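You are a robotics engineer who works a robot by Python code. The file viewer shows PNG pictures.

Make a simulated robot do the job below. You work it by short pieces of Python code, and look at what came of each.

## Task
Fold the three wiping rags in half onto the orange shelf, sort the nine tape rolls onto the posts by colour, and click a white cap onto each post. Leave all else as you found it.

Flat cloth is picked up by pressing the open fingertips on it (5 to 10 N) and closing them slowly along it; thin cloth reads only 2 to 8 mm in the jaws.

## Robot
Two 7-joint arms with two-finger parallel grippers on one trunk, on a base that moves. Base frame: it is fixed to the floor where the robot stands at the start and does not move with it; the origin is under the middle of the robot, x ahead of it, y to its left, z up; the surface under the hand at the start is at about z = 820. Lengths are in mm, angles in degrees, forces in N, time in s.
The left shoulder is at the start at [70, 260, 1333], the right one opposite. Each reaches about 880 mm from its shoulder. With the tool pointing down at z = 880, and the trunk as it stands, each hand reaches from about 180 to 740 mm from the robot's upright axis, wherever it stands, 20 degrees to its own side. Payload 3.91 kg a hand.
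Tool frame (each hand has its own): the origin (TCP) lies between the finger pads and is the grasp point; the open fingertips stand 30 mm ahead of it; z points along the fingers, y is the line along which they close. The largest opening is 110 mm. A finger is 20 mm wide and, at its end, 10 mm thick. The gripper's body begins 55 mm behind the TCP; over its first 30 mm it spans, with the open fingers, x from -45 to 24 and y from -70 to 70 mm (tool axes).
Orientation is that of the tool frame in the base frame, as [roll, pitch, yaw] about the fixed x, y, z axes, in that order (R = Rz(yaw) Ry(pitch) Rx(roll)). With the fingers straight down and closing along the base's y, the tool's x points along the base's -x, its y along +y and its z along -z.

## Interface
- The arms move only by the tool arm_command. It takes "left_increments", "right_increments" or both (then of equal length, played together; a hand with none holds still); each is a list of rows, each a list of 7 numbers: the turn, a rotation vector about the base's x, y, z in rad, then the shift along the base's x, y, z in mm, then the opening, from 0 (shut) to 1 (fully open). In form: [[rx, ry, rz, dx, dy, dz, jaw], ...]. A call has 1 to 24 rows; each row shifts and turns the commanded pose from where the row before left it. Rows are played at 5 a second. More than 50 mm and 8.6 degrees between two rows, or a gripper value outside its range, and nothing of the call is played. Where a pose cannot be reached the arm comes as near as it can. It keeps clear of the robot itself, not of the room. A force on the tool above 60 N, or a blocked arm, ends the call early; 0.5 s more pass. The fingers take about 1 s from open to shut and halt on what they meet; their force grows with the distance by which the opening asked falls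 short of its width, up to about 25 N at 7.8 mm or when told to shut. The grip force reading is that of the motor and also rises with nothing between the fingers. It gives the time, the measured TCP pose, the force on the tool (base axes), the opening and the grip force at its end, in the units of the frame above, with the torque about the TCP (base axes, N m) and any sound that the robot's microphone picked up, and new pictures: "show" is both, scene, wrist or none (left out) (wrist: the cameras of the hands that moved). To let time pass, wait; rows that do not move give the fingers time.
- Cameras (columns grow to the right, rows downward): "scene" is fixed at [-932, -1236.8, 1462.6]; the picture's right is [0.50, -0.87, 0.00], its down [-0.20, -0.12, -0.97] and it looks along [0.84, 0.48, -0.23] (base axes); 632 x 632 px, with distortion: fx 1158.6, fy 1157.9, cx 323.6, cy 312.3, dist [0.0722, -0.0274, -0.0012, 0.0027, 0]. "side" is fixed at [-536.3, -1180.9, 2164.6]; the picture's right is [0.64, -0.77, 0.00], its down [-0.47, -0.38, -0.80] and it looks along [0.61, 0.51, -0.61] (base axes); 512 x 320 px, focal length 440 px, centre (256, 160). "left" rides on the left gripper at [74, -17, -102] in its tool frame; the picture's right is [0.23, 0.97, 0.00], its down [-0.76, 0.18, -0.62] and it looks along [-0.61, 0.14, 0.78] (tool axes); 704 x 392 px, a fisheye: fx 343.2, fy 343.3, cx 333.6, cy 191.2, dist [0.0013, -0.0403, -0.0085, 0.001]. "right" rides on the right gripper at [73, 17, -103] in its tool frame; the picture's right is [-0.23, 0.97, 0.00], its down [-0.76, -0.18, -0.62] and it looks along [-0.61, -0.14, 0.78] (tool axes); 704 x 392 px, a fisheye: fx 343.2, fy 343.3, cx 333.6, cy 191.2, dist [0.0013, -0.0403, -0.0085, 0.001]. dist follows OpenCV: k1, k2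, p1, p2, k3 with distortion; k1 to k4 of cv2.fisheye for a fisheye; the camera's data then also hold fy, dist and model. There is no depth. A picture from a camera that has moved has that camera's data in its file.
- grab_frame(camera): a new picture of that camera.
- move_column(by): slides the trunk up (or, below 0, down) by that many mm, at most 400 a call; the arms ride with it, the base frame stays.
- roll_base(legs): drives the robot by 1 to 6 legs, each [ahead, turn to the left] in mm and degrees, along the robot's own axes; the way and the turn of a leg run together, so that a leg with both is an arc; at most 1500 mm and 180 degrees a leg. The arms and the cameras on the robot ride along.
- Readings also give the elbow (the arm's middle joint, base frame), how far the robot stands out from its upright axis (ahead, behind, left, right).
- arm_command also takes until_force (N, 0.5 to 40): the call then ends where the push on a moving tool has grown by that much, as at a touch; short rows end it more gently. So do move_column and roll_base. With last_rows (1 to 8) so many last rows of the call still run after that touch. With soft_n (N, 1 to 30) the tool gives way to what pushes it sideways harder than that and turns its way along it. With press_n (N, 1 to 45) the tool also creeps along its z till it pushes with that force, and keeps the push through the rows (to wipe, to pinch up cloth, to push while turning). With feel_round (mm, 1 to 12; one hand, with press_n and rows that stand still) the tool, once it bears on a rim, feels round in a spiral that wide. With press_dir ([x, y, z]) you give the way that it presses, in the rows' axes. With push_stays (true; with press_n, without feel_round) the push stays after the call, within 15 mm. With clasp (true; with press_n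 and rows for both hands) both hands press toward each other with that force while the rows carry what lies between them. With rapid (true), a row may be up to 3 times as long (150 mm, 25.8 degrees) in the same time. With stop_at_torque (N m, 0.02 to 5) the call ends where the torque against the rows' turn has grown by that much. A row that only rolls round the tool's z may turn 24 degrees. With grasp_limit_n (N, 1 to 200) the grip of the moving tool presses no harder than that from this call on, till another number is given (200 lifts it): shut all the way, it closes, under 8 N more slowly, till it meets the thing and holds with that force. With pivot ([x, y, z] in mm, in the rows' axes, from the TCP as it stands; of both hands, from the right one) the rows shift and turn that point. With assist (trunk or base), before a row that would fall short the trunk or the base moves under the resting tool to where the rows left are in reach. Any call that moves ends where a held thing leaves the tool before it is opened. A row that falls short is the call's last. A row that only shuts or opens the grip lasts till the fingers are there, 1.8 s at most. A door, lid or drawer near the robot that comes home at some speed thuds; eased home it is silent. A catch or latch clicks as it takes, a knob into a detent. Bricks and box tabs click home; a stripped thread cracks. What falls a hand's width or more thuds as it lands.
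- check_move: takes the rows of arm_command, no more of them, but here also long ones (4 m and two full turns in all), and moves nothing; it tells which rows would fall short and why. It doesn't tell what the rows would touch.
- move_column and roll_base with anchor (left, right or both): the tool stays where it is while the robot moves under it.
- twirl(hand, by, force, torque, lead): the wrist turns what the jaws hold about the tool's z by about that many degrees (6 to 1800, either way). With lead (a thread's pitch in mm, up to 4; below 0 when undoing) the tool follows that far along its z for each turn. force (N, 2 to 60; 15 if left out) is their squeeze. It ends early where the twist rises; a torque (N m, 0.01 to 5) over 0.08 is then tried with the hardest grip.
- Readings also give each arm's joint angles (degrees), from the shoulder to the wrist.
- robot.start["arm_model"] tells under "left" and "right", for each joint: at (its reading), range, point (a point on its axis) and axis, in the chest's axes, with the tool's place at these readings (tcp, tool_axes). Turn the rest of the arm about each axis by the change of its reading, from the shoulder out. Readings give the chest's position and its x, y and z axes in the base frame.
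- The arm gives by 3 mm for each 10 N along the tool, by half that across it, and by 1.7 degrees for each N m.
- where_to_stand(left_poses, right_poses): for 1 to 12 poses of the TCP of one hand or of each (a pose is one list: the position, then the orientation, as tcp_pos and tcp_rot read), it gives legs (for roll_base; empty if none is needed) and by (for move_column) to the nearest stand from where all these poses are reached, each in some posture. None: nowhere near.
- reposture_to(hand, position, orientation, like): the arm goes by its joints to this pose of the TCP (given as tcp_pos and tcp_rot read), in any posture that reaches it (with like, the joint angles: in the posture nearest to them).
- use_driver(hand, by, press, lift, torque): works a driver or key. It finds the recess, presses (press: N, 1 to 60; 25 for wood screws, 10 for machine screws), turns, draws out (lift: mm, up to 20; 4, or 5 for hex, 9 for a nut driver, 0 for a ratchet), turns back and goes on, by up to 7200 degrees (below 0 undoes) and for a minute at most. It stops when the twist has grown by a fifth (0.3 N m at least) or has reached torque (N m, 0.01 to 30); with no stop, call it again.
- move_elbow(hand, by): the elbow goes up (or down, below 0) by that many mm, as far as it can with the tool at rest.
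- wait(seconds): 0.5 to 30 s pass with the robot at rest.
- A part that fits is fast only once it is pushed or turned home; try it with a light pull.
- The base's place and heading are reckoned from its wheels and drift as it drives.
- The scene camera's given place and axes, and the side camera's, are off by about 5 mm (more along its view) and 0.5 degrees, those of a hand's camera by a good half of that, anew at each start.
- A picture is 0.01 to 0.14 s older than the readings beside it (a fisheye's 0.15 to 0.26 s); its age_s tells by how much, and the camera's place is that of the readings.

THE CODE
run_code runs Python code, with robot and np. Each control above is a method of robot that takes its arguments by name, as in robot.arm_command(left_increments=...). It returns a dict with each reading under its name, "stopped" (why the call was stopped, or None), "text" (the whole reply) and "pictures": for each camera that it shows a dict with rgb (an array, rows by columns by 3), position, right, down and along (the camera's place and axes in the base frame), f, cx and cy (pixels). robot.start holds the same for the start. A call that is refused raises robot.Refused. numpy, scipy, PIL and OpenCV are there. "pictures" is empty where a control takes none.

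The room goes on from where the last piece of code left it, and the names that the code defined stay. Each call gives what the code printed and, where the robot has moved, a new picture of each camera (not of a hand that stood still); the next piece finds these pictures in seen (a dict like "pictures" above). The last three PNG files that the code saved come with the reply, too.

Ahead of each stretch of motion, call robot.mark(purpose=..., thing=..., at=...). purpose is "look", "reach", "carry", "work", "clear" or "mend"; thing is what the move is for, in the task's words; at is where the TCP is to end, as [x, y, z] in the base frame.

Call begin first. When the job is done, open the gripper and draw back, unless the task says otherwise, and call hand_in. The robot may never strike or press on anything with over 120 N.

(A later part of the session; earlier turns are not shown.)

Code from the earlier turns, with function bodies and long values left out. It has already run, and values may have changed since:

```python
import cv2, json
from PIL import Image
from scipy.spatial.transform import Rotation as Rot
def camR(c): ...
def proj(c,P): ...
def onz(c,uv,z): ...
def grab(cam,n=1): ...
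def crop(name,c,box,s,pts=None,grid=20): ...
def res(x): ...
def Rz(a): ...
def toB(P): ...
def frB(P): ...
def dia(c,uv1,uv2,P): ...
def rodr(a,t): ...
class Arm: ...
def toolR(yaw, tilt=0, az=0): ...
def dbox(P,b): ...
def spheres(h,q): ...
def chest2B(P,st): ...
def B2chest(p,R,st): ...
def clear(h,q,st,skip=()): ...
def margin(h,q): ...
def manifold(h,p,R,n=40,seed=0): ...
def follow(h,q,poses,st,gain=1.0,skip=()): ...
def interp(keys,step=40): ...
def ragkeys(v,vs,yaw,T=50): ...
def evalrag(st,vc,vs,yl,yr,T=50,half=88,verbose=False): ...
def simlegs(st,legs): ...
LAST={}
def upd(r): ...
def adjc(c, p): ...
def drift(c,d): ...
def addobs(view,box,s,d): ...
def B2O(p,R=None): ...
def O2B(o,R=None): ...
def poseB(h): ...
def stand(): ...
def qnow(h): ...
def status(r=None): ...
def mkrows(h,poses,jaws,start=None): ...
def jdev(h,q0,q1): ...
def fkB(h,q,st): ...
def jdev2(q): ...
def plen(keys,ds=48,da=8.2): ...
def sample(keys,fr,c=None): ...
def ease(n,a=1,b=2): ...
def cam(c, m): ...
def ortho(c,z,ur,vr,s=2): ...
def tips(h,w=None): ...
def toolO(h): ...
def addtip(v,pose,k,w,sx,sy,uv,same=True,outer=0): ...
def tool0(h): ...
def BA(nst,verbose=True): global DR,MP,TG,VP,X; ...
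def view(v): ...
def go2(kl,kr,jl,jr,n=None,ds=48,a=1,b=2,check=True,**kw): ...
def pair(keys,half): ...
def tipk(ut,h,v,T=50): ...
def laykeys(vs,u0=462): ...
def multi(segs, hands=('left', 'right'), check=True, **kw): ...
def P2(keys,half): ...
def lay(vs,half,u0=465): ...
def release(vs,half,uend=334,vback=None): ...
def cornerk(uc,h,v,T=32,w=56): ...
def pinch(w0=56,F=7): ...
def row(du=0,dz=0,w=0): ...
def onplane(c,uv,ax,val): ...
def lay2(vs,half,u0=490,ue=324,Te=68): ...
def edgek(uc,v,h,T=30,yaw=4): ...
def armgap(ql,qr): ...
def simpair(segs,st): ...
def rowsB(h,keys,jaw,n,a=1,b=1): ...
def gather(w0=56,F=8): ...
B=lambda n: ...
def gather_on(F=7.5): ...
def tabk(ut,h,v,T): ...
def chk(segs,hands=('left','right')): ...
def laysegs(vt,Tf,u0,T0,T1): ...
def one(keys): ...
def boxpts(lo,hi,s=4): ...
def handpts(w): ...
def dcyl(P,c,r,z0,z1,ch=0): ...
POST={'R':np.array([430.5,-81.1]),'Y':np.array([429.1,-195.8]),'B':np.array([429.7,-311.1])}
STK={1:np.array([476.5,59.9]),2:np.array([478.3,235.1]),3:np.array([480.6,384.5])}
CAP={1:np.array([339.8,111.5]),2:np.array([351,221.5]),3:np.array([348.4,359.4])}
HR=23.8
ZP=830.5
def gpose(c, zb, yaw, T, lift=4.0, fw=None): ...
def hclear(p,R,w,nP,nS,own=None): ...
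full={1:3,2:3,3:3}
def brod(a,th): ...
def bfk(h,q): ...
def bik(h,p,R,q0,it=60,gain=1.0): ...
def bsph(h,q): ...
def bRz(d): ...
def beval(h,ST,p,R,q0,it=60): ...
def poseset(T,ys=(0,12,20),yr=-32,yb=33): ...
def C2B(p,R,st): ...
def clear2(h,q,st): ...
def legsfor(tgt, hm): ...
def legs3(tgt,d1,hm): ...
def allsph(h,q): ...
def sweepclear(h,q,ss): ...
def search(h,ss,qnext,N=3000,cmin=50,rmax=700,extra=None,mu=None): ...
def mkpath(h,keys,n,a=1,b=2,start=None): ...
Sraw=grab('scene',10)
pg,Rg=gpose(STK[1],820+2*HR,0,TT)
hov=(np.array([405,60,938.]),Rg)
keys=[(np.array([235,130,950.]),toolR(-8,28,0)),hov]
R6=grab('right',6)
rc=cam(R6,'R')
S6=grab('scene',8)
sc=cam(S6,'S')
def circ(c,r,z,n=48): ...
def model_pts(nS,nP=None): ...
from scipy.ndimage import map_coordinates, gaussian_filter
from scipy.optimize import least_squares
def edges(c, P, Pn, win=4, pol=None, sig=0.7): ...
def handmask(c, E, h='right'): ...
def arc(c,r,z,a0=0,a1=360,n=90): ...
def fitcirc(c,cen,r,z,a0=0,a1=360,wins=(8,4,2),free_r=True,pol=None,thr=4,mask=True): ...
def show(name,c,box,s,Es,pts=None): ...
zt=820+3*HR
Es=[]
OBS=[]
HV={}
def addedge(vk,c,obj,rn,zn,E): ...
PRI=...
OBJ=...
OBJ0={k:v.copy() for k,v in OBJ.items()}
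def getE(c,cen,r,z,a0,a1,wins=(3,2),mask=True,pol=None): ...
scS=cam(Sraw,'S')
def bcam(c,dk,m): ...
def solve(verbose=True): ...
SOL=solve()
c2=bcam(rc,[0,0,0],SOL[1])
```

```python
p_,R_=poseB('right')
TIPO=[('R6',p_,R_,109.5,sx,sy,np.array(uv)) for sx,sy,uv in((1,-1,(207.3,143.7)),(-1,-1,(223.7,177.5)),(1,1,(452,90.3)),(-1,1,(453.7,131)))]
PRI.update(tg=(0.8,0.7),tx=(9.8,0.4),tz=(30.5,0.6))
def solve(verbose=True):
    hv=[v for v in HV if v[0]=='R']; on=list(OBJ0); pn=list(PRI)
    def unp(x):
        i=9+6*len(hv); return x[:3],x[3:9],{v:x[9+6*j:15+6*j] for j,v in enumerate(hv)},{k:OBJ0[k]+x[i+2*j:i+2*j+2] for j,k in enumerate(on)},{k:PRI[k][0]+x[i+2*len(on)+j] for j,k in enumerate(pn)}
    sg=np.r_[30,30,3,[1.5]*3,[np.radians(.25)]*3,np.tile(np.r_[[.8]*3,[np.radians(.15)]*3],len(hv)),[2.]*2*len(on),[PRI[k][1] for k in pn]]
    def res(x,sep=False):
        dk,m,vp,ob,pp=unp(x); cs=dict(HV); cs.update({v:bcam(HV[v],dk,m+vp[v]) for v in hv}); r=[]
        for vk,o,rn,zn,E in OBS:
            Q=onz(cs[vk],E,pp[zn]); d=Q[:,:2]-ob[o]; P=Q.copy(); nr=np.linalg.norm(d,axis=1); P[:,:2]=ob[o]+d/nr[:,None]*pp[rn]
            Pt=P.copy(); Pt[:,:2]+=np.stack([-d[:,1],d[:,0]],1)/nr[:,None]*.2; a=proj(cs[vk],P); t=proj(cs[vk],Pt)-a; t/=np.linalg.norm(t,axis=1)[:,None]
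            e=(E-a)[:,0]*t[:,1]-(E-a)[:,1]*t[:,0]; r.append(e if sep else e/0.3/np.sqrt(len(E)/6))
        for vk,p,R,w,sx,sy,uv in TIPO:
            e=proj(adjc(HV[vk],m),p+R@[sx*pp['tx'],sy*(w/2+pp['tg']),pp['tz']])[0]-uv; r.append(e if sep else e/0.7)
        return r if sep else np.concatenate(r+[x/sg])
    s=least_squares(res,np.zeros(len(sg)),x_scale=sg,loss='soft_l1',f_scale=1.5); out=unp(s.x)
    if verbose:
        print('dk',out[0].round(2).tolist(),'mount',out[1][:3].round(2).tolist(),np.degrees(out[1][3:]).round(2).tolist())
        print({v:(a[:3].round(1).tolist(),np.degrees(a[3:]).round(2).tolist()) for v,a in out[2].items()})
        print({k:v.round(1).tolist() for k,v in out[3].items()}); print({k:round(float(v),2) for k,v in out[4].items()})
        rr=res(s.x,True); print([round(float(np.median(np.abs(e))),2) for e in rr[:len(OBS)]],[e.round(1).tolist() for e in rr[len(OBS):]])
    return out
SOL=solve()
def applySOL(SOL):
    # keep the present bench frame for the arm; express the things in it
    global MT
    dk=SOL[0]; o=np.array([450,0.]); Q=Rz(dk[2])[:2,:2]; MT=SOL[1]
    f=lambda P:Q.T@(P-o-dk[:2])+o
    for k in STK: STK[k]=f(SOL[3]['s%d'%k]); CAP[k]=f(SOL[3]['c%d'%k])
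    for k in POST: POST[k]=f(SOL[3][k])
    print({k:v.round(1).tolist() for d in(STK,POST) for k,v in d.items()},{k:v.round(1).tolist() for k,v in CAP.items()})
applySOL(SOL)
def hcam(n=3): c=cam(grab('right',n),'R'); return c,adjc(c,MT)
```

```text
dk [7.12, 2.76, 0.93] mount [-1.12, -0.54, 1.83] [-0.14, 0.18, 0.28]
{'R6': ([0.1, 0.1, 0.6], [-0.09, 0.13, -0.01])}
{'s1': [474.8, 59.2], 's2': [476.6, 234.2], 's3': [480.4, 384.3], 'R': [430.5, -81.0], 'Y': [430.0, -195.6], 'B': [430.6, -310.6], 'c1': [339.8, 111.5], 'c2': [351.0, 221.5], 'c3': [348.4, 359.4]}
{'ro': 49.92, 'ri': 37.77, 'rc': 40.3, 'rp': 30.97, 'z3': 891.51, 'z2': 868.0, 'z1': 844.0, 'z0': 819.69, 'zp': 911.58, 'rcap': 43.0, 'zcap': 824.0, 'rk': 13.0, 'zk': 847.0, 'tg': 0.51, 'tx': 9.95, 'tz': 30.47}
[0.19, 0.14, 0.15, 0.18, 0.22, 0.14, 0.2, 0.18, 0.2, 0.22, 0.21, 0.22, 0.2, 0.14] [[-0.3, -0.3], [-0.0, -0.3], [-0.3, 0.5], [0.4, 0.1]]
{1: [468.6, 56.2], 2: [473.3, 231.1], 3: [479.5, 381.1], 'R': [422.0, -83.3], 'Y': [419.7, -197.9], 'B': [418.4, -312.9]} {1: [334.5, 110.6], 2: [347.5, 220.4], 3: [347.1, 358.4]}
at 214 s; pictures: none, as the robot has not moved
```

```python
HR=23.9; TT=51
def gp(c,zb,yaw,lift=4.5): return gpose(c,zb,yaw,TT,lift,7)
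def smooth(keys,rad=25):
    # round the corners of a pose polyline
    keys=[(np.array(p,float),R) for p,R in keys]; out=[keys[0]]
    def mix(a,b,t): return (a[0]*(1-t)+b[0]*t,Rot.from_rotvec(Rot.from_matrix(b[1]@a[1].T).as_rotvec()*t).as_matrix()@a[1])
    rads=rad if np.iterable(rad) else [rad]*(len(keys)-2)
    for (a,b,c),r in zip(zip(keys[:-2],keys[1:-1],keys[2:]),rads):
        la,lc_=np.linalg.norm(b[0]-a[0]),np.linalg.norm(c[0]-b[0])
        A=mix(b,a,min(r/max(la,1e-6),0.49)); C_=mix(b,c,min(r/max(lc_,1e-6),0.49))
        out+=[mix(mix(A,b,t),mix(b,C_,t),t) for t in np.linspace(0,1,7)]
    return out+[keys[-1]]
def glide(keys,up=(10,22,36),dn=(5,12,22,35),rad=25,vmax=47):
    k=smooth(keys,rad); c=plen(k)*48; Lt=c[-1]
    for n in range(1,60):
        s=np.array([min(vmax,up[i] if i<len(up) else vmax,dn[n-1-i] if n-1-i<len(dn) else vmax) for i in range(n)],float)
        if s.sum()>=Lt: break
    return sample(k,np.cumsum(s)/s.sum(),c)
def sim(poses,jaws,nP,nS,own=(),q=None):
    L=follow('right',qnow('right') if q is None else q,poses,stand(),skip=('posts','stacks','caps'))
    nP={k:(0 if k in own else v) for k,v in nP.items()}; nS={k:(0 if k in own else v) for k,v in nS.items()}
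    hc=min(hclear(p,R,w,nP,nS) for (p,R),w in zip(poses,jaws))
    return dict(n=len(poses),ok=all(l[1] for l in L),arm=min(l[2] for l in L),hand=(float(hc[0]),hc[1]),q=L[-1][0].round())
def play(poses,jaws,**kw):
    rows=mkrows('right',poses,jaws); r=None
    t=robot.check_move(right_increments=rows[:24])['text']
    if t!='every row is in reach': raise RuntimeError(t)
    assert len(rows)<=24,len(rows)
    r=robot.arm_command(right_increments=rows,**kw); upd(r); st_r(r); return r
def st_r(r):
    p,R=poseB('right'); ex={k:v for k,v in r.items() if k not in robot.start and k!='pictures' and 'joints allow' not in k and not k.startswith('left')}
    print('t',r['time_s'],r['stopped'],ex,p,'lean',round(np.degrees(np.arccos(-R[2,2])),1),'w',LAST['right_width'],'g',LAST['right_grip_force'],'F',LAST['right_ft_force'],'M',LAST['right_wrist_torque'],'q',qnow('right').round().astype(int).tolist(),clear('right',qnow('right'),stand(),('posts','stacks','caps','table')),'chest',round(stand()[3]))
nS={1:3,2:3,3:3}; nP=dict(R=0,Y=0,B=0)
pg,Rg=gp(STK[1],820+2*HR,0)
ps=glide([poseB('right'),(pg-Rg[:,2]*35,Rg),(pg,Rg)],up=(10,20),dn=(6,12,18),rad=12)
print(sim(ps,[110]*len(ps),nP,nS,(1,)))
r=play(ps,[110]*len(ps)); print(pg)
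R7,c=hcam(4); ce,rr,e,E=fitcirc(c,STK[1],50,820+3*HR,0,360,wins=(5,3,2)); print(ce,rr,e,len(E))
show('a.png',c,(120,0,560,260),3,[E],tips('right'))
sc=cam(grab('scene',6),'S'); crop('b.png',sc,(280,340,420,450),8,pts=tips('right'))
```

```text
{'n': 5, 'ok': True, 'arm': (48, 'shelf', 10), 'hand': (32.5, 'postR'), 'q': array([ 110.,   23., -111.,   87.,  -57.,  -27.,  -27.])}
t 215.7 None {} [452.1  55.9 898.5] lean 51.1 w 109.5 g 0.1 F [0.2, -0.5, -0.1] M [0.06, -0.03, 0.11] q [116, 20, -122, 88, -50, -23, -21] (76, 'shelf', 7) chest 1006
[452.3  56.2 899. ]
[469.2  56.1] 50.16923451007003 0.07787720021109479 54
at 216 s; pictures: scene, right, side, a.png, b.png
```

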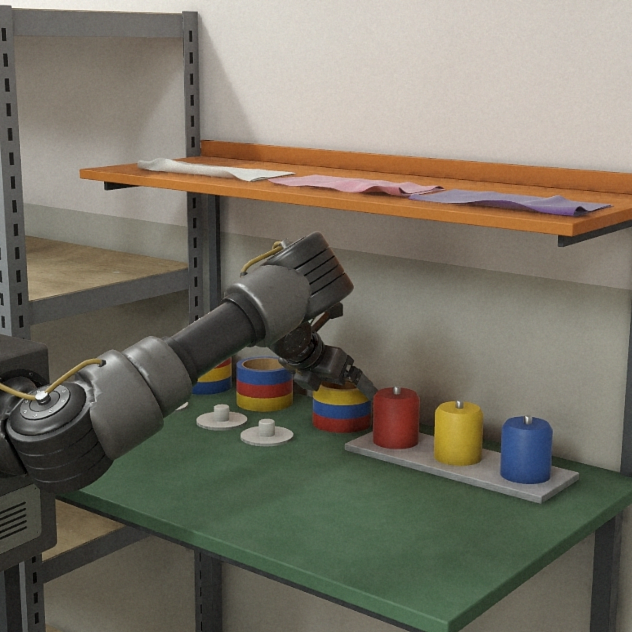

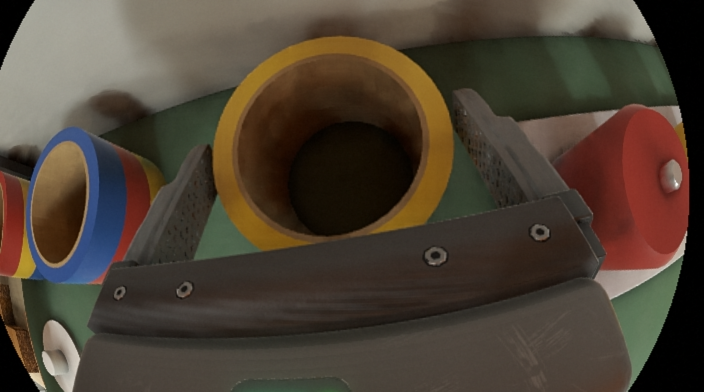

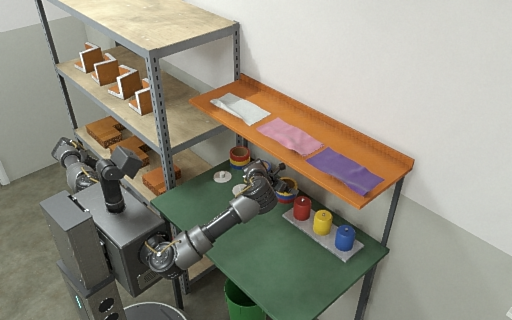

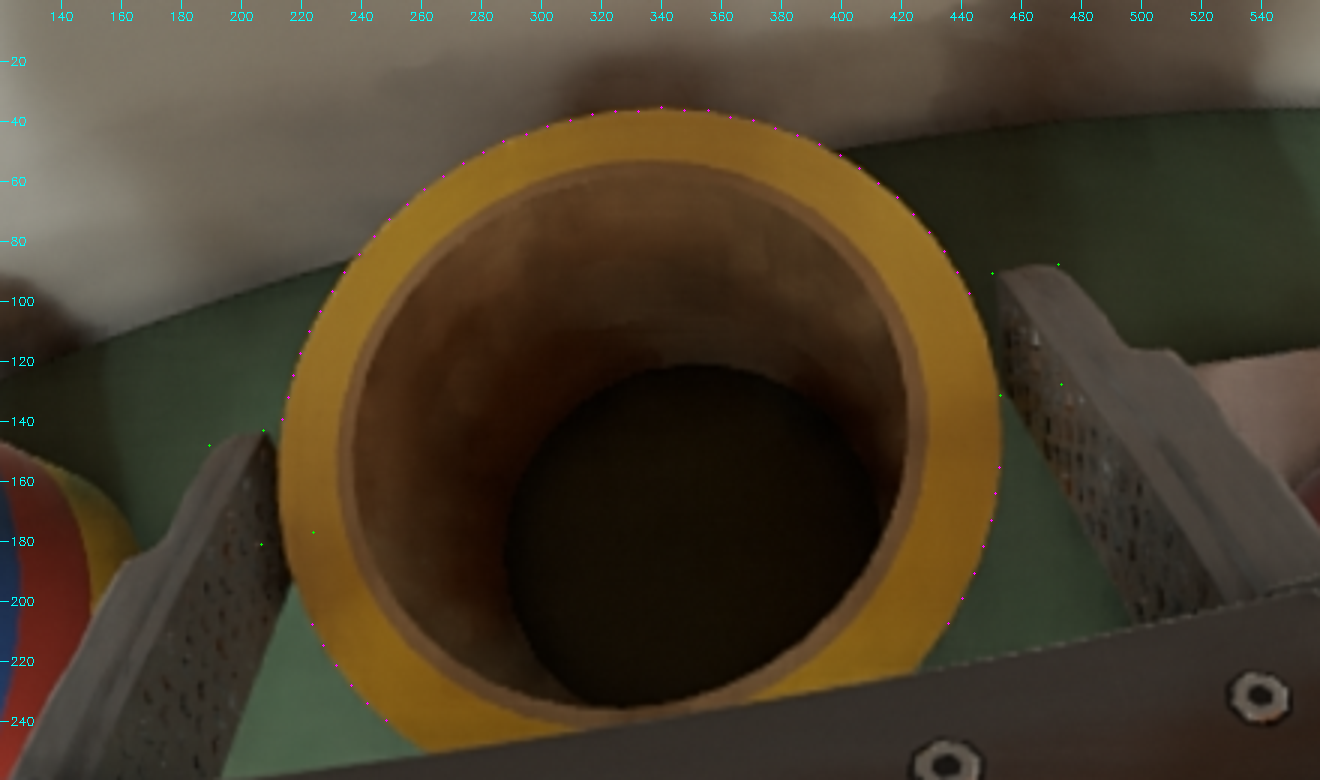

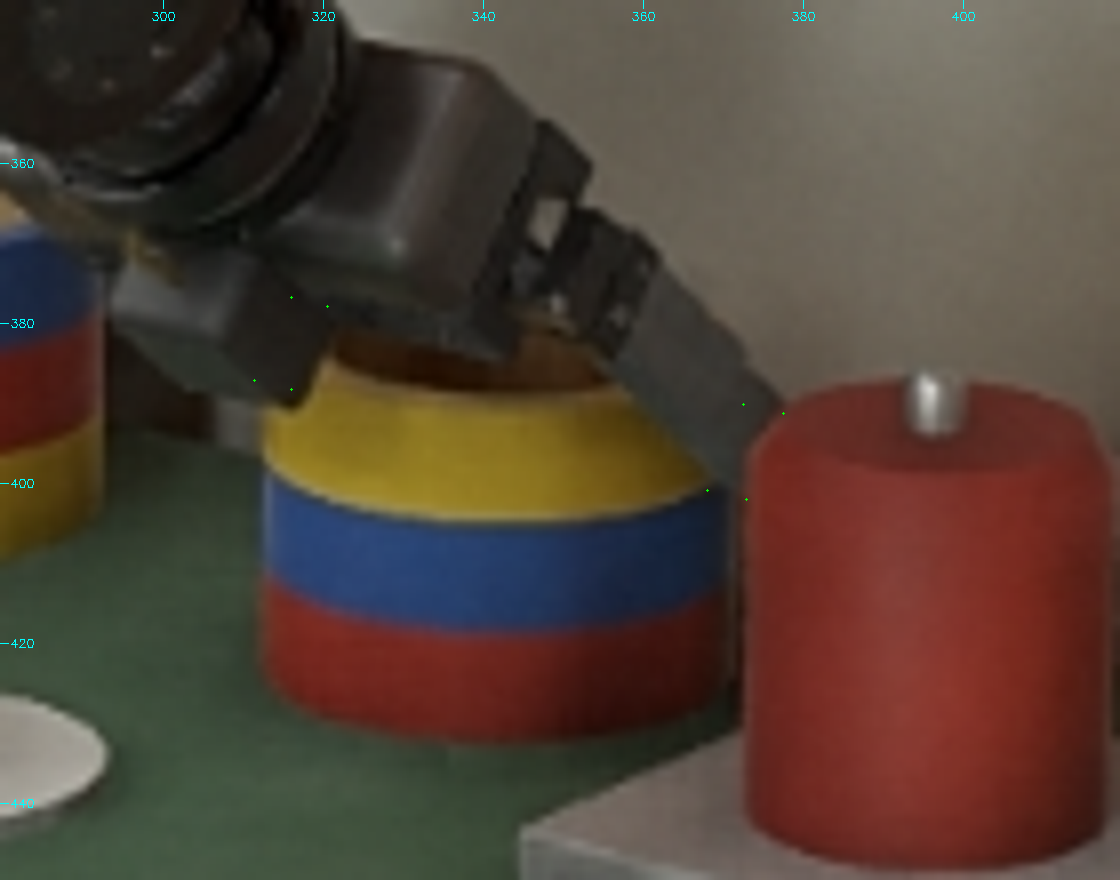

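```python
addedge('R7',R7,'s1','ro','z3',E[::2])
ZH=932; JW=86
def here(n): return [poseB('right')]*n
def grip(w=JW):
    r=robot.arm_command(right_increments=[[0,0,0,0,0,0,w/110]]*2); upd(r); st_r(r); return r
YAWP=dict(Y=0,R=-33,B=33)
def carry_keys(col):
    p,R=poseB('right'); ph,Rh=gp(POST[col],ZH,YAWP[col]); zc=ph[2]
    d=ph-p; d[2]=0; d/=np.linalg.norm(d)
    return [(p,R),(p+[0,0,14],R),(np.r_[(p+d*40+[-8,0,0])[:2],zc+2],R),(ph,Rh)]
grip()
assert 94<LAST['right_width']<103
ps=glide(carry_keys('Y'),up=(8,18,30),dn=(6,16,30),rad=[8,30]); nS[1]=2
print(sim(ps,[100]*len(ps),nP,nS,(1,))); print([p.round().tolist() for p,R in ps])
robot.mark(purpose='carry',thing='yellow tape roll',at=[float(x) for x in B2O(gp(POST['Y'],ZP+1,0)[0])])
r=play(ps,[JW]*len(ps))
R8,c=hcam(4); p,R=poseB('right')
ce,rr,e,E=fitcirc(c,POST['Y'],50,ZH+HR,0,360,wins=(5,3,2)); print('roll',ce,rr,e,len(E))
show('a.png',c,(0,0,704,280),2.2,[E],np.vstack([circ(POST[k],31,911.5) for k in POST]))
sc=cam(grab('scene',6),'S'); crop('b.png',sc,(300,320,560,490),5,pts=tips('right'))
```

```text
t 217.1 None {'right_mean force': [0.0, -0.46, -0.08]} [452.5  56.1 898.1] lean 51.0 w 95.5 g 24.8 F [0.0, -0.5, 0.0] M [0.06, -0.02, 0.1] q [116, 20, -122, 88, -50, -23, -21] (75, 'shelf', 7) chest 1006
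{'n': 10, 'ok': True, 'arm': (15, 'shelf', 10), 'hand': (14.7, 'postR'), 'q': array([ 114.,   58., -100.,   94.,  -59.,  -18.,  -56.])}
[[452.0, 56.0, 906.0], [450.0, 49.0, 922.0], [443.0, 31.0, 945.0], [433.0, -8.0, 965.0], [426.0, -54.0, 964.0], [419.0, -101.0, 964.0], [411.0, -147.0, 964.0], [407.0, -176.0, 963.0], [404.0, -192.0, 963.0], [403.0, -198.0, 963.0]]
t 219.5 None {} [ 403.5 -198.   964.4] lean 51.1 w 95.5 g 24.5 F [0.2, -0.4, -0.8] M [0.05, -0.02, 0.11] q [127, 55, -122, 95, -48, -13, -50] (40, 'shelf', 10) chest 1006
roll [ 421.1 -197.8] 50.5764963619227 0.0746056484691735 46
at 220 s; pictures: scene, right, side, a.png, b.png
```

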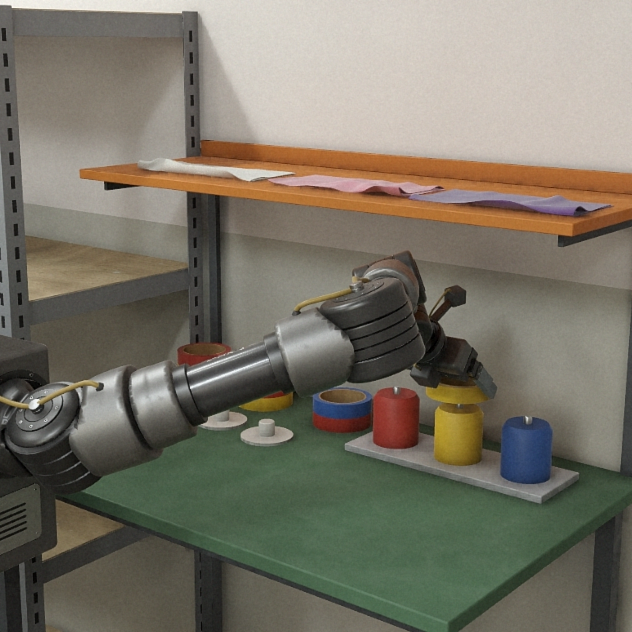

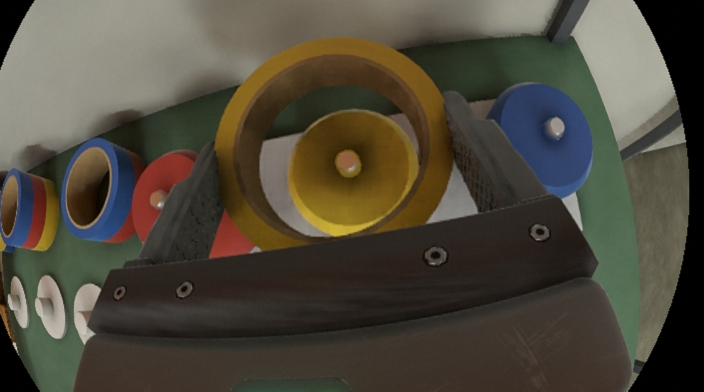

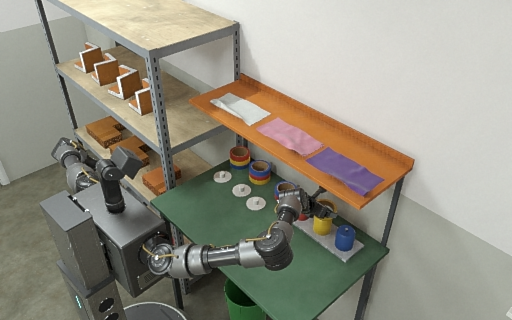

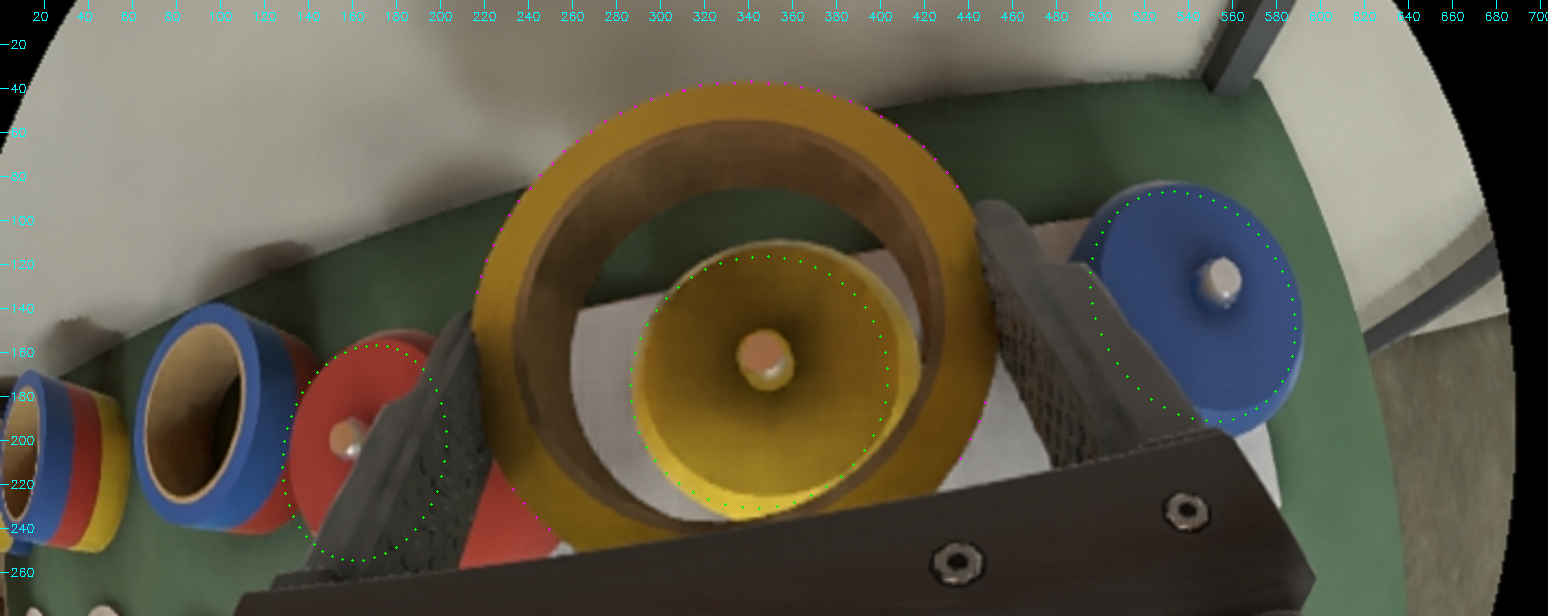

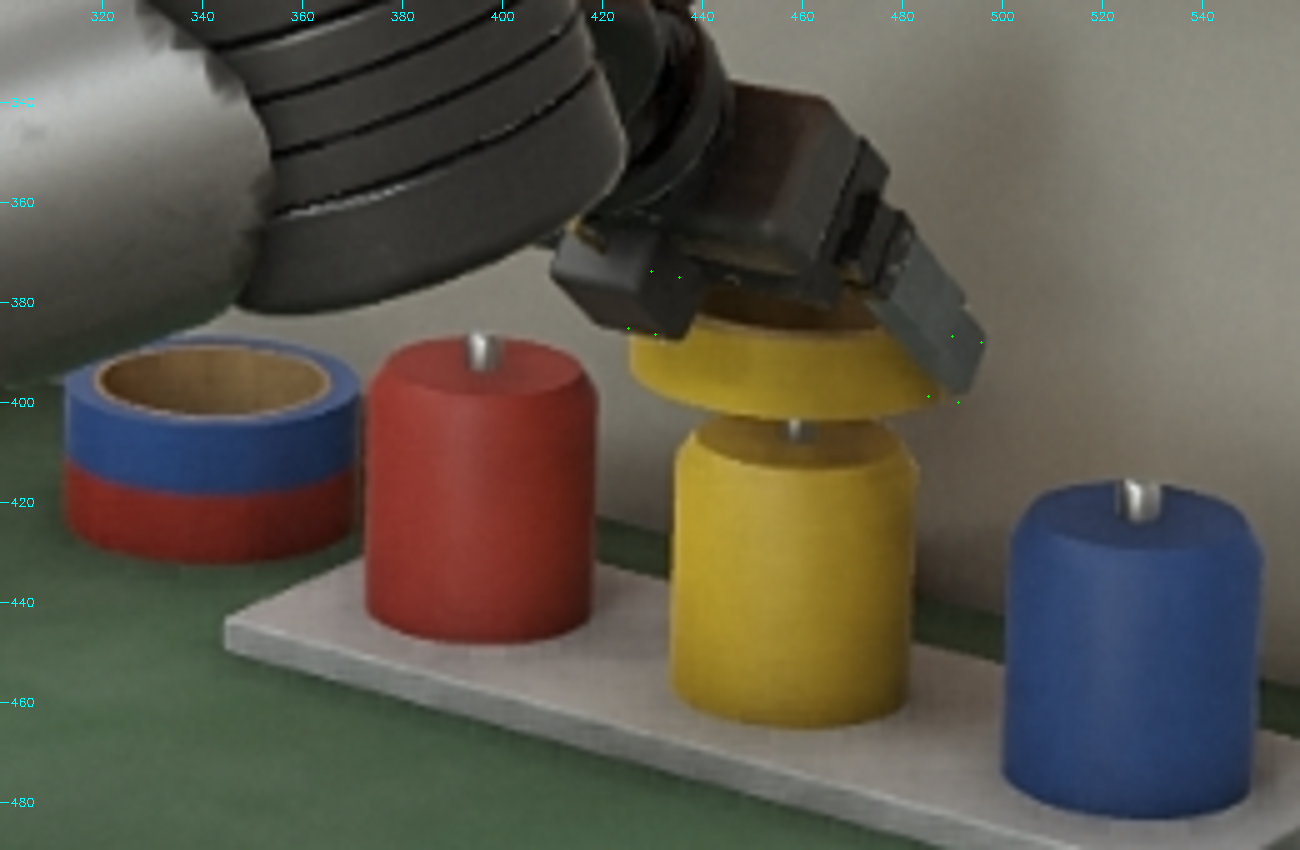

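```python
Es=[]
for k,cen,a0,a1 in(('Y',POST['Y']+[3,-2.5],0,360),('B',POST['B']+[3,-2.5],0,360),('R',POST['R']+[3,-2],0,190)):
    ce,rr,e,E=fitcirc(c,cen,31,911.5,a0,a1,wins=(2.5,2,1.5),thr=1.5); print(k,ce.round(1).tolist(),round(rr,2),round(e,2),len(E)); Es.append(E)
    addedge('R8',R8,k,'rp','zp',E[::2])
    ce,rr,e,E=fitcirc(c,ce,5,923,0,360,wins=(2.5,2),thr=3); print('  pin',ce.round(1).tolist(),round(rr,2),round(e,2),len(E)); Es.append(E)
ce,rr,e,E=fitcirc(c,STK[1]+[3,0],50,868,-40,200,wins=(3,2,1.5)); print('st1',ce,rr,e); Es.append(E); addedge('R8',R8,'s1','ro','z2',E[::2])
ce,rr,e,E=fitcirc(c,[420,-197.8],50,958,0,360,wins=(4,3,2)); print('roll',ce,rr,e,len(E))
show('a.png',c,(270,90,440,250),7,Es); show('b.png',c,(470,70,620,210),7,Es); show('c.png',c,(40,120,230,270),6,Es)
SOL=solve()
```

```text
Y [422.6, -200.8] 31.69 0.21 72
  pin [422.1, -201.2] 4.85 0.23 74
B [420.4, -315.0] 32.49 0.21 45
  pin [419.8, -316.3] 4.71 0.17 90
R [423.3, -86.9] 31.43 0.13 54
  pin [422.9, -87.1] 4.68 0.09 37
st1 [470.   52.6] 49.96415744305153 0.261335772948172
roll [ 420.2 -198.1] 49.73566150872409 0.0743198133107903 46
dk [6.08, 3.85, 0.69] mount [-0.99, -0.47, 1.71] [-0.12, 0.14, 0.23]
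{'R6': ([0.1, -0.1, -0.4], [-0.03, 0.34, -0.03]), 'R7': ([0.5, -0.2, 0.2], [0.02, 0.07, -0.0]), 'R8': ([-0.5, 0.5, 0.8], [-0.07, -0.21, -0.03])}
{'s1': [474.9, 59.5], 's2': [477.0, 234.9], 's3': [480.7, 384.6], 'R': [429.8, -82.2], 'Y': [430.6, -196.1], 'B': [430.2, -310.5], 'c1': [339.8, 111.5], 'c2': [351.0, 221.5], 'c3': [348.4, 359.4]}
{'ro': 50.3, 'ri': 38.09, 'rc': 40.3, 'rp': 31.56, 'z3': 891.24, 'z2': 867.48, 'z1': 844.0, 'z0': 819.73, 'zp': 911.38, 'rcap': 43.0, 'zcap': 824.0, 'rk': 13.0, 'zk': 847.0, 'tg': 0.55, 'tx': 9.95, 'tz': 30.47}
[0.21, 0.13, 0.16, 0.26, 0.32, 0.18, 0.21, 0.19, 0.18, 0.25, 0.2, 0.27, 0.26, 0.23, 0.18, 0.45, 0.63, 0.15, 0.18] [[-0.3, -0.4], [-0.1, -0.4], [-0.3, 0.6], [0.4, 0.1]]
at 220 s; pictures: a.png, b.png, c.png
```

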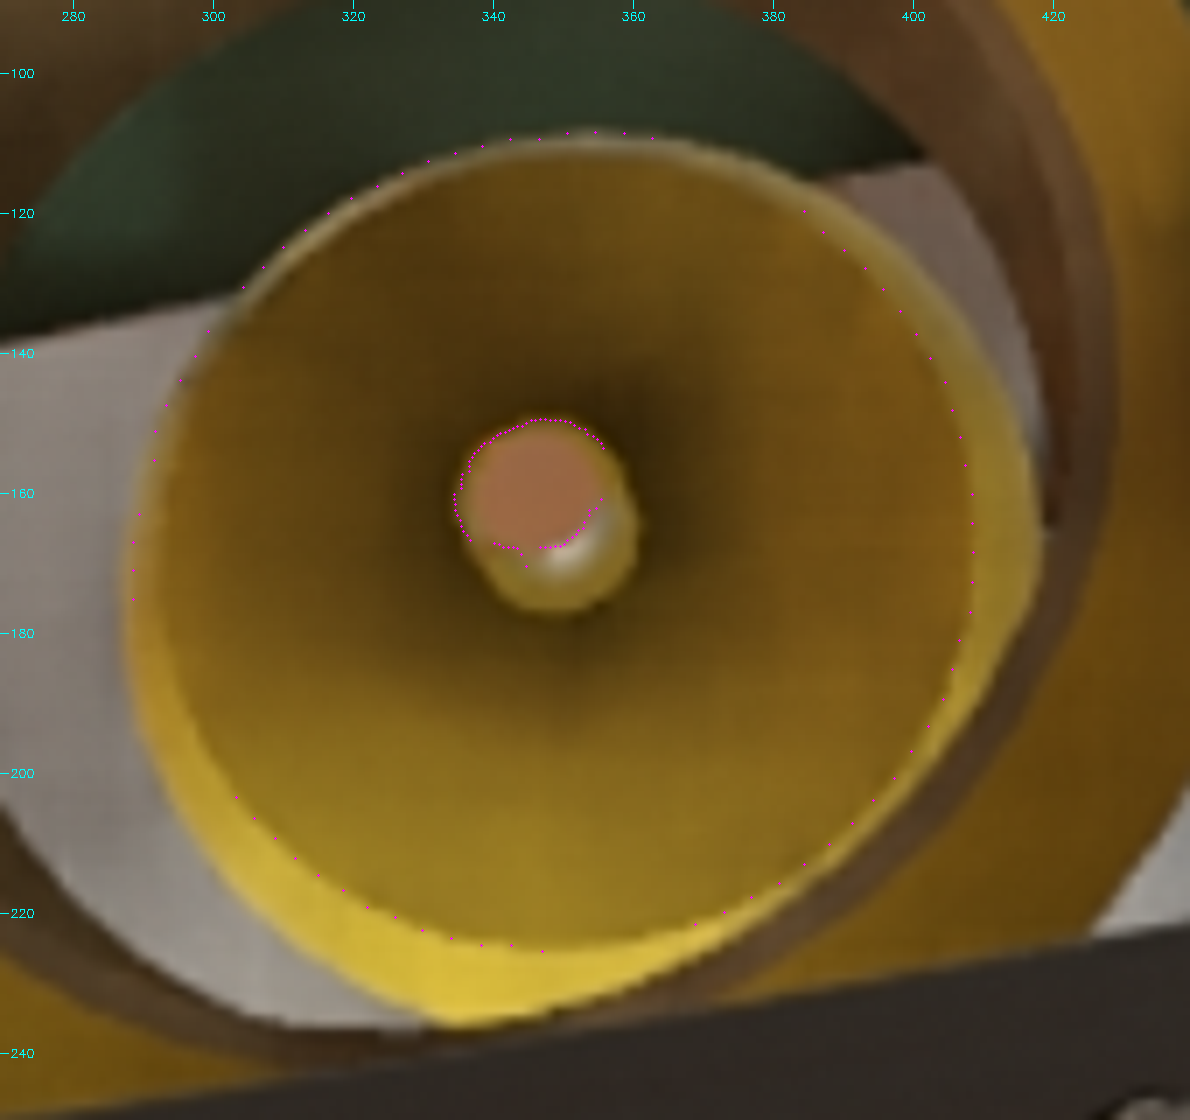

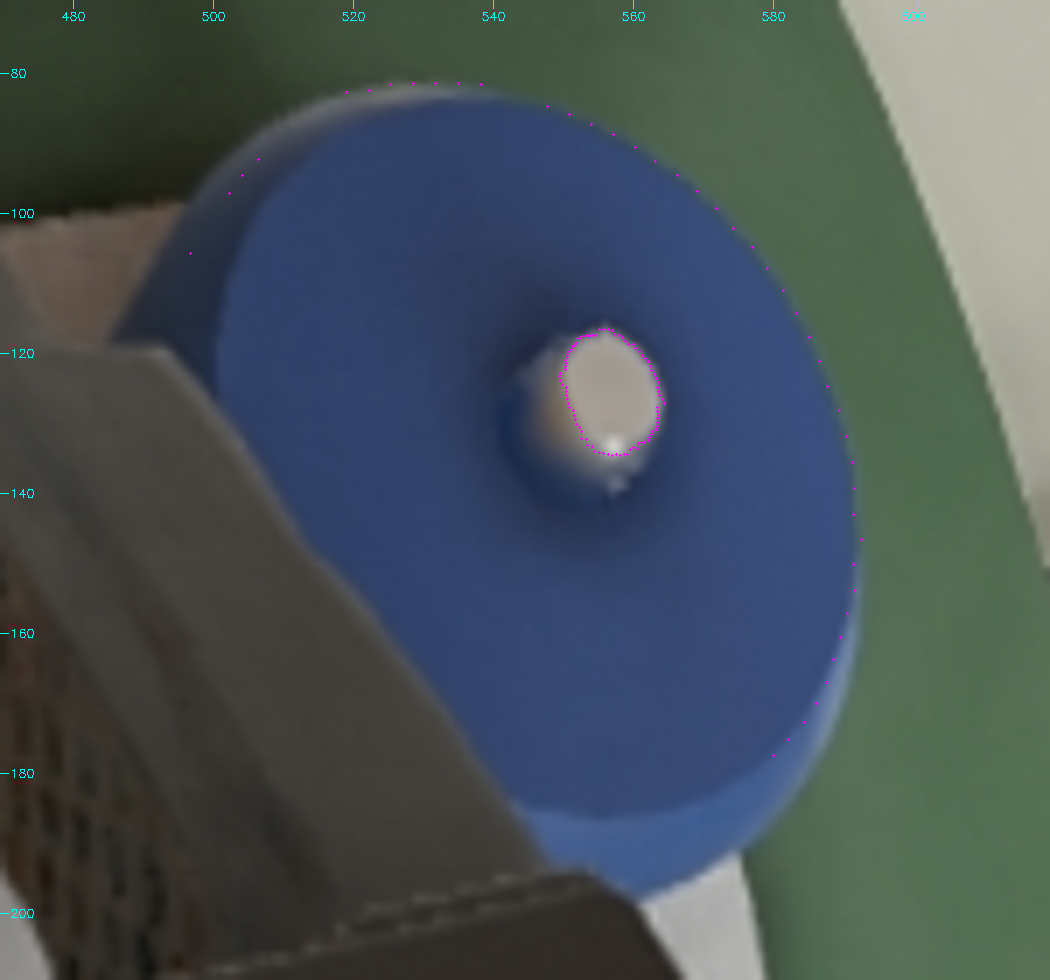

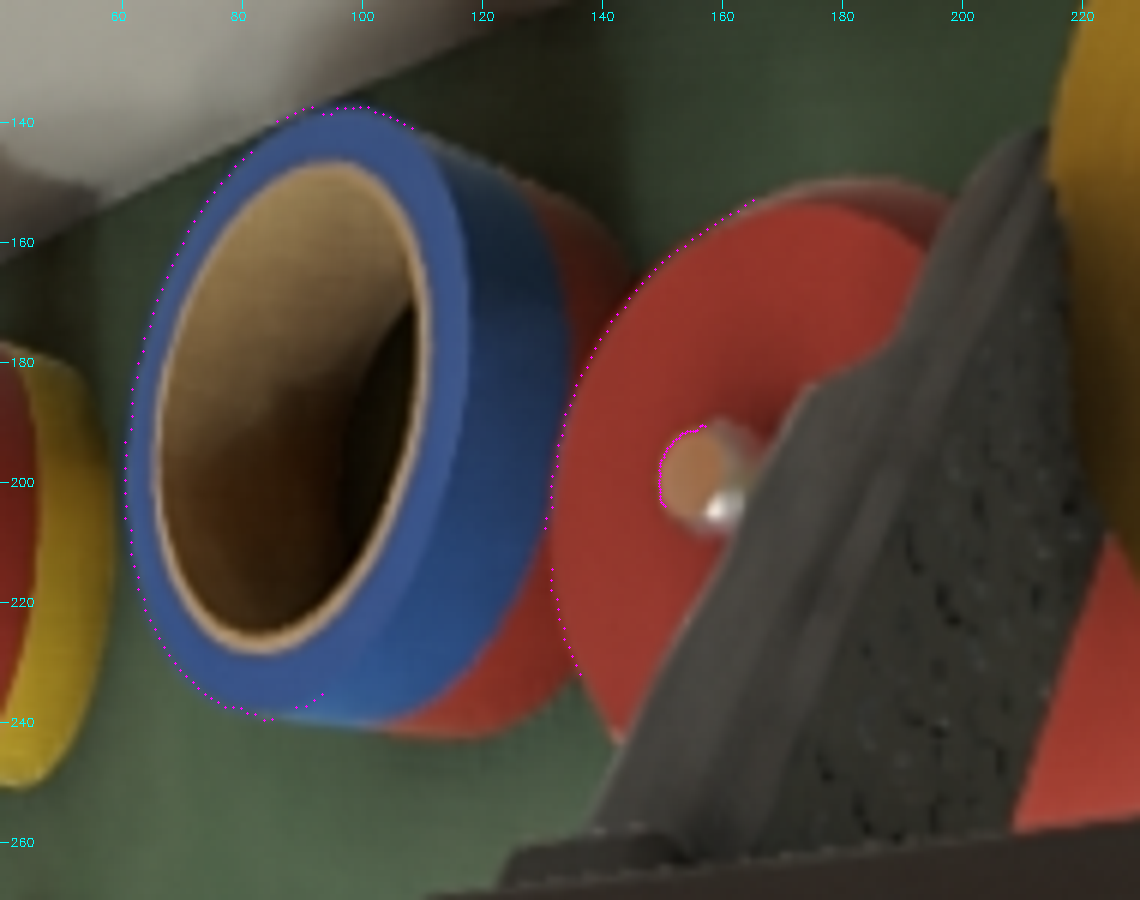

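```python
POST['Y']=np.array([422.2,-201.1]); POST['B']=np.array([420.3,-315.5]); POST['R']=np.array([423.3,-86.0])
CMD=gp(np.array([419.7,-197.9]),ZH,0)   # last commanded pose
def lower(col,roll,ztop,extra=0.8):
    # roll: measured centre of the held roll, ztop: its top's height now
    p,R=poseB('right'); d=np.r_[POST[col]-roll,0]; zs=ZP+HR*(nP[col]+1)+extra
    pa=p+d+[0,0,-(ztop-HR-918)]; pe=p+d+[0,0,zs-ztop]
    ps=[(p+d*0.7+(pa-p-d)*0.35,R),(pa,R)]; Lz=pa[2]-pe[2]; n=int(np.ceil((Lz-22)/19))
    s=np.r_[9,[max(Lz-22,0)/n]*n,9,4]
    ps+=[(pa-[0,0,x],R) for x in np.cumsum(s)/s.sum()*Lz]
    return ps
ps=lower('Y',np.array([420.2,-198.1]),958.0); print([p.round(1).tolist() for p,R in ps]); print(sim(ps,[100]*len(ps),nP,nS,('Y',)))
r=play(ps,[JW]*len(ps))
R9,c=hcam(3); sc=cam(grab('scene',6),'S'); crop('b.png',sc,(300,350,560,500),5,pts=tips('right'))
crop('a.png',c,(120,0,560,260),3)
```

```text
[[404.9, -200.1, 958.8], [405.5, -201.0, 948.3], [405.5, -201.0, 939.3], [405.5, -201.0, 923.1], [405.5, -201.0, 907.0], [405.5, -201.0, 890.8], [405.5, -201.0, 874.6], [405.5, -201.0, 865.6], [405.5, -201.0, 861.6]]
{'n': 9, 'ok': True, 'arm': (43, 'shelf', 10), 'hand': (12.3, 'postY'), 'q': array([ 99.,  61., -98.,  96., -47., -25., -61.])}
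t 221.6 None {} [ 405.1 -200.9  862.3] lean 51.1 w 95.5 g 23.7 F [1.0, -0.1, 1.6] M [0.08, 0.02, 0.09] q [114, 58, -122, 97, -37, -21, -55] (129, 'shelf', 10) chest 1005
at 222 s; pictures: scene, right, side, b.png, a.png
```

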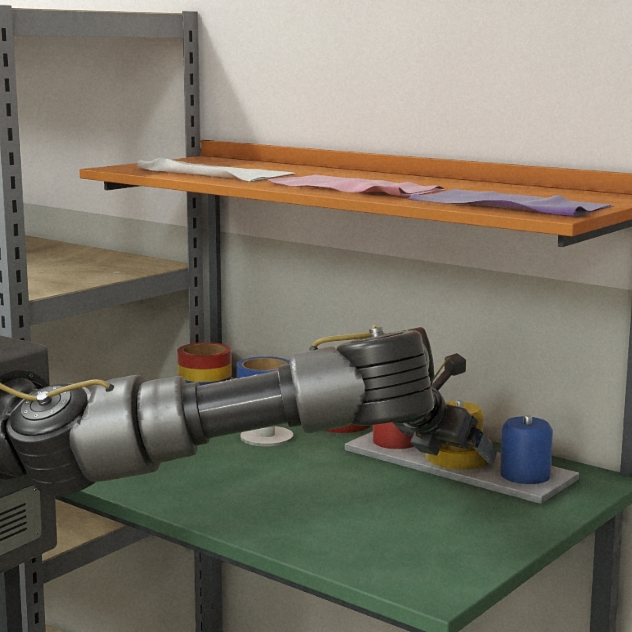

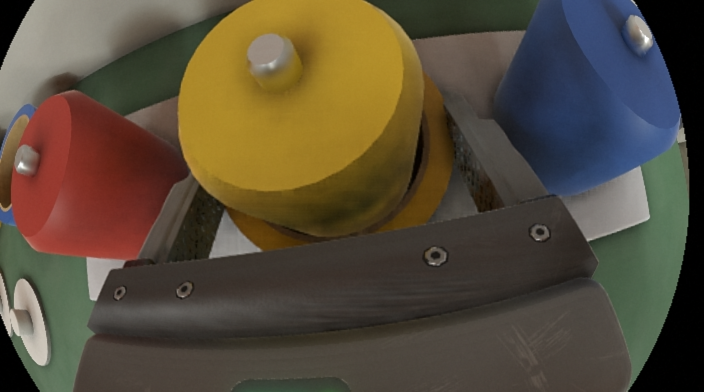

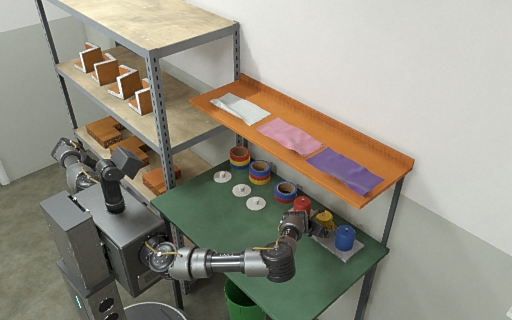

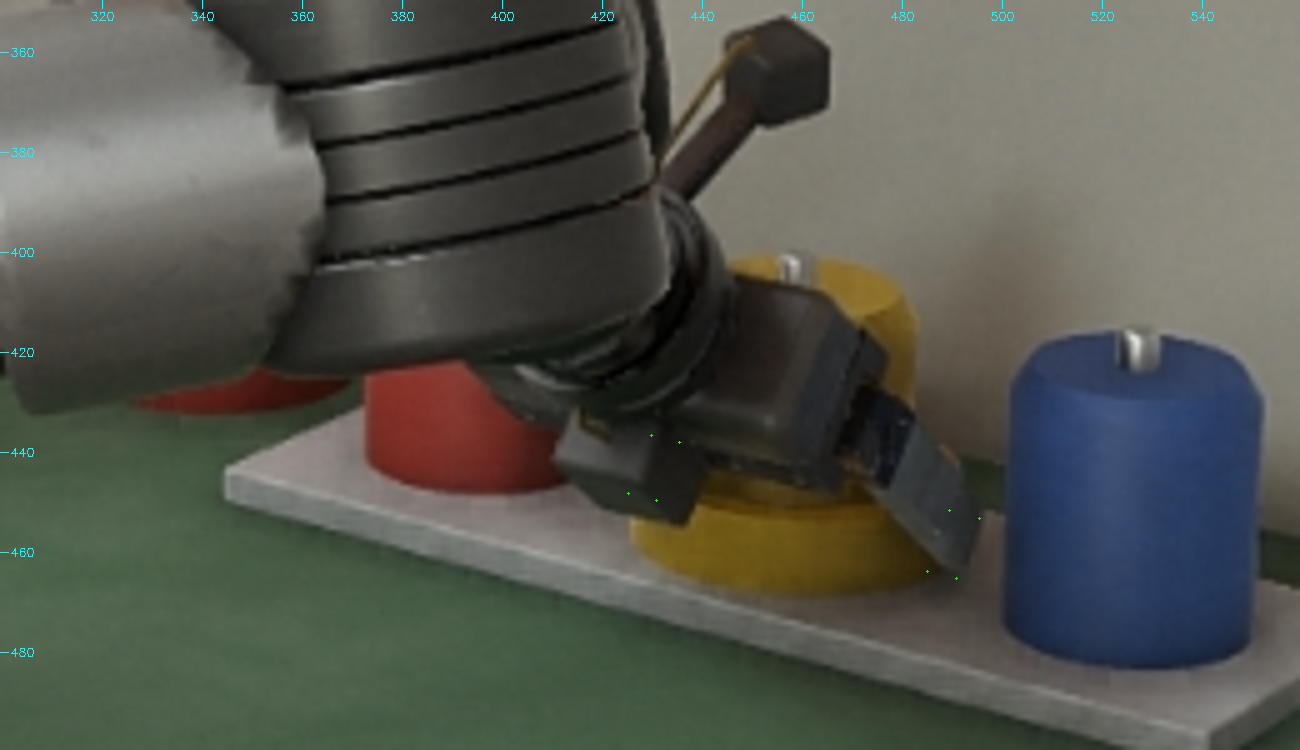

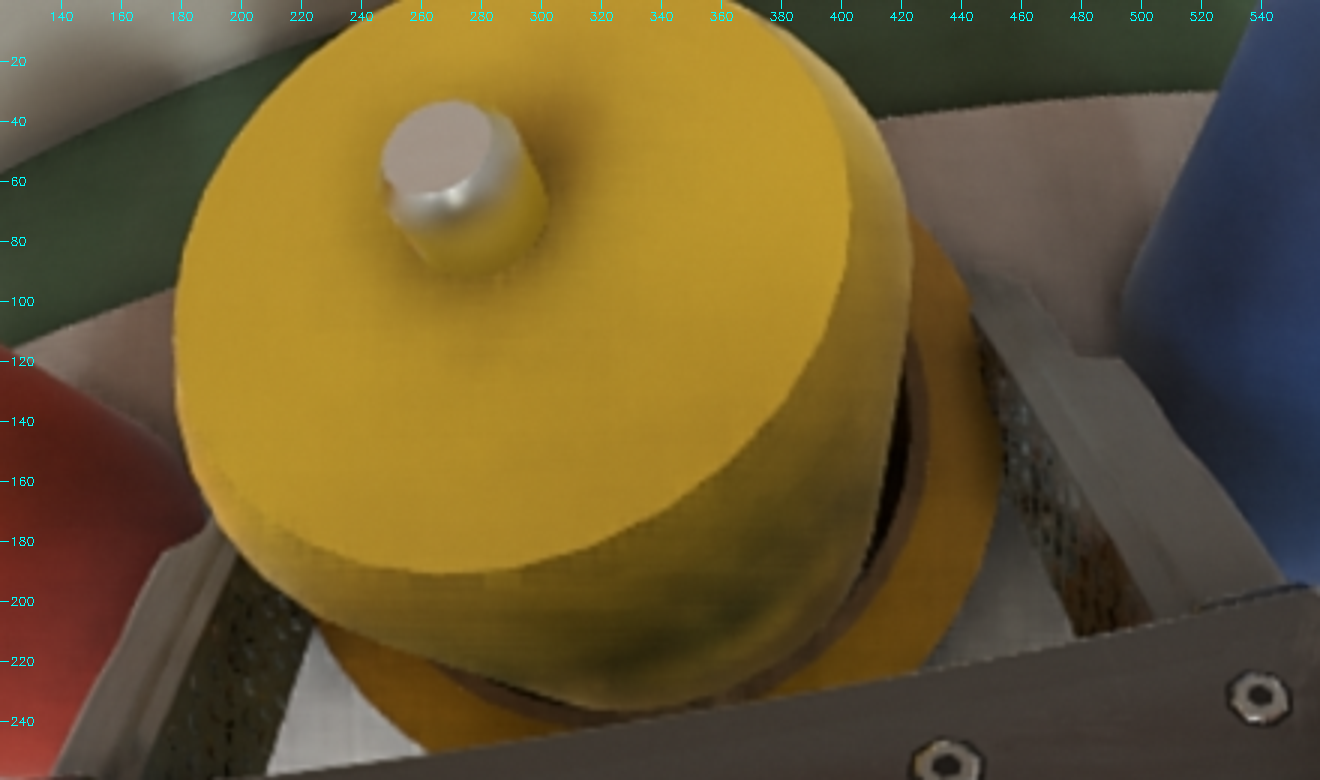

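```python
YAWS={1:0,2:12,3:20}
def leave_keys(k,back=88,pre=48):
    p,R=poseB('right'); pg,Rg=gp(STK[k],820+HR*(nS[k]-1),YAWS[k])
    a=p-R[:,2]*back; e=pg-Rg[:,2]*pre; b=pg-Rg[:,2]*(pre+38)
    return [(p,R),(a,R),(b,Rg),(e,Rg)]
def plan_leave(col,k,wopen=106,**kw):
    ps=glide(leave_keys(k,**kw),up=(10,22,36),dn=(8,20,34),rad=[34,30])
    ps=here(2)+ps; jw=[wopen]*6+[110]*(len(ps)-6)
    nP2=dict(nP); nP2[col]+=1
    print(sim(ps,jw,nP2,nS,(col,k)),'own roll',[round(float(dcyl(np.vstack(handpts(w))@R.T+p,POST[col],50,ZP,ZP+HR*nP2[col])),1) for (p,R),w in list(zip(ps,jw))[1:9]],'next',[round(float(dcyl(np.vstack(handpts(w))@R.T+p,STK[k],50,820,820+HR*nS[k])),1) for (p,R),w in list(zip(ps,jw))[-4:]])
    return ps,jw
ps,jw=plan_leave('Y',2); print([p.round().tolist() for p,R in ps])
```

```text
{'n': 17, 'ok': True, 'arm': (37, 'shelf', 10), 'hand': (4.6, 'postR'), 'q': array([ 109.,    8., -101.,   81.,  -61.,  -25.,  -29.])} own roll [2.7, 2.7, 7.3, 30.6, 41.9, 43.4, 52.9, 78.5] next [43.5, 39.0, 24.6, 19.0]
[[405.0, -201.0, 862.0], [405.0, -201.0, 862.0], [398.0, -201.0, 868.0], [381.0, -201.0, 881.0], [355.0, -200.0, 903.0], [341.0, -167.0, 921.0], [347.0, -123.0, 924.0], [353.0, -78.0, 928.0], [359.0, -34.0, 932.0], [365.0, 10.0, 936.0], [371.0, 54.0, 939.0], [377.0, 98.0, 943.0], [382.0, 142.0, 947.0], [388.0, 186.0, 951.0], [401.0, 214.0, 945.0], [415.0, 219.0, 934.0], [421.0, 220.0, 929.0]]
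at 222 s; pictures: none, as the robot has not moved
```

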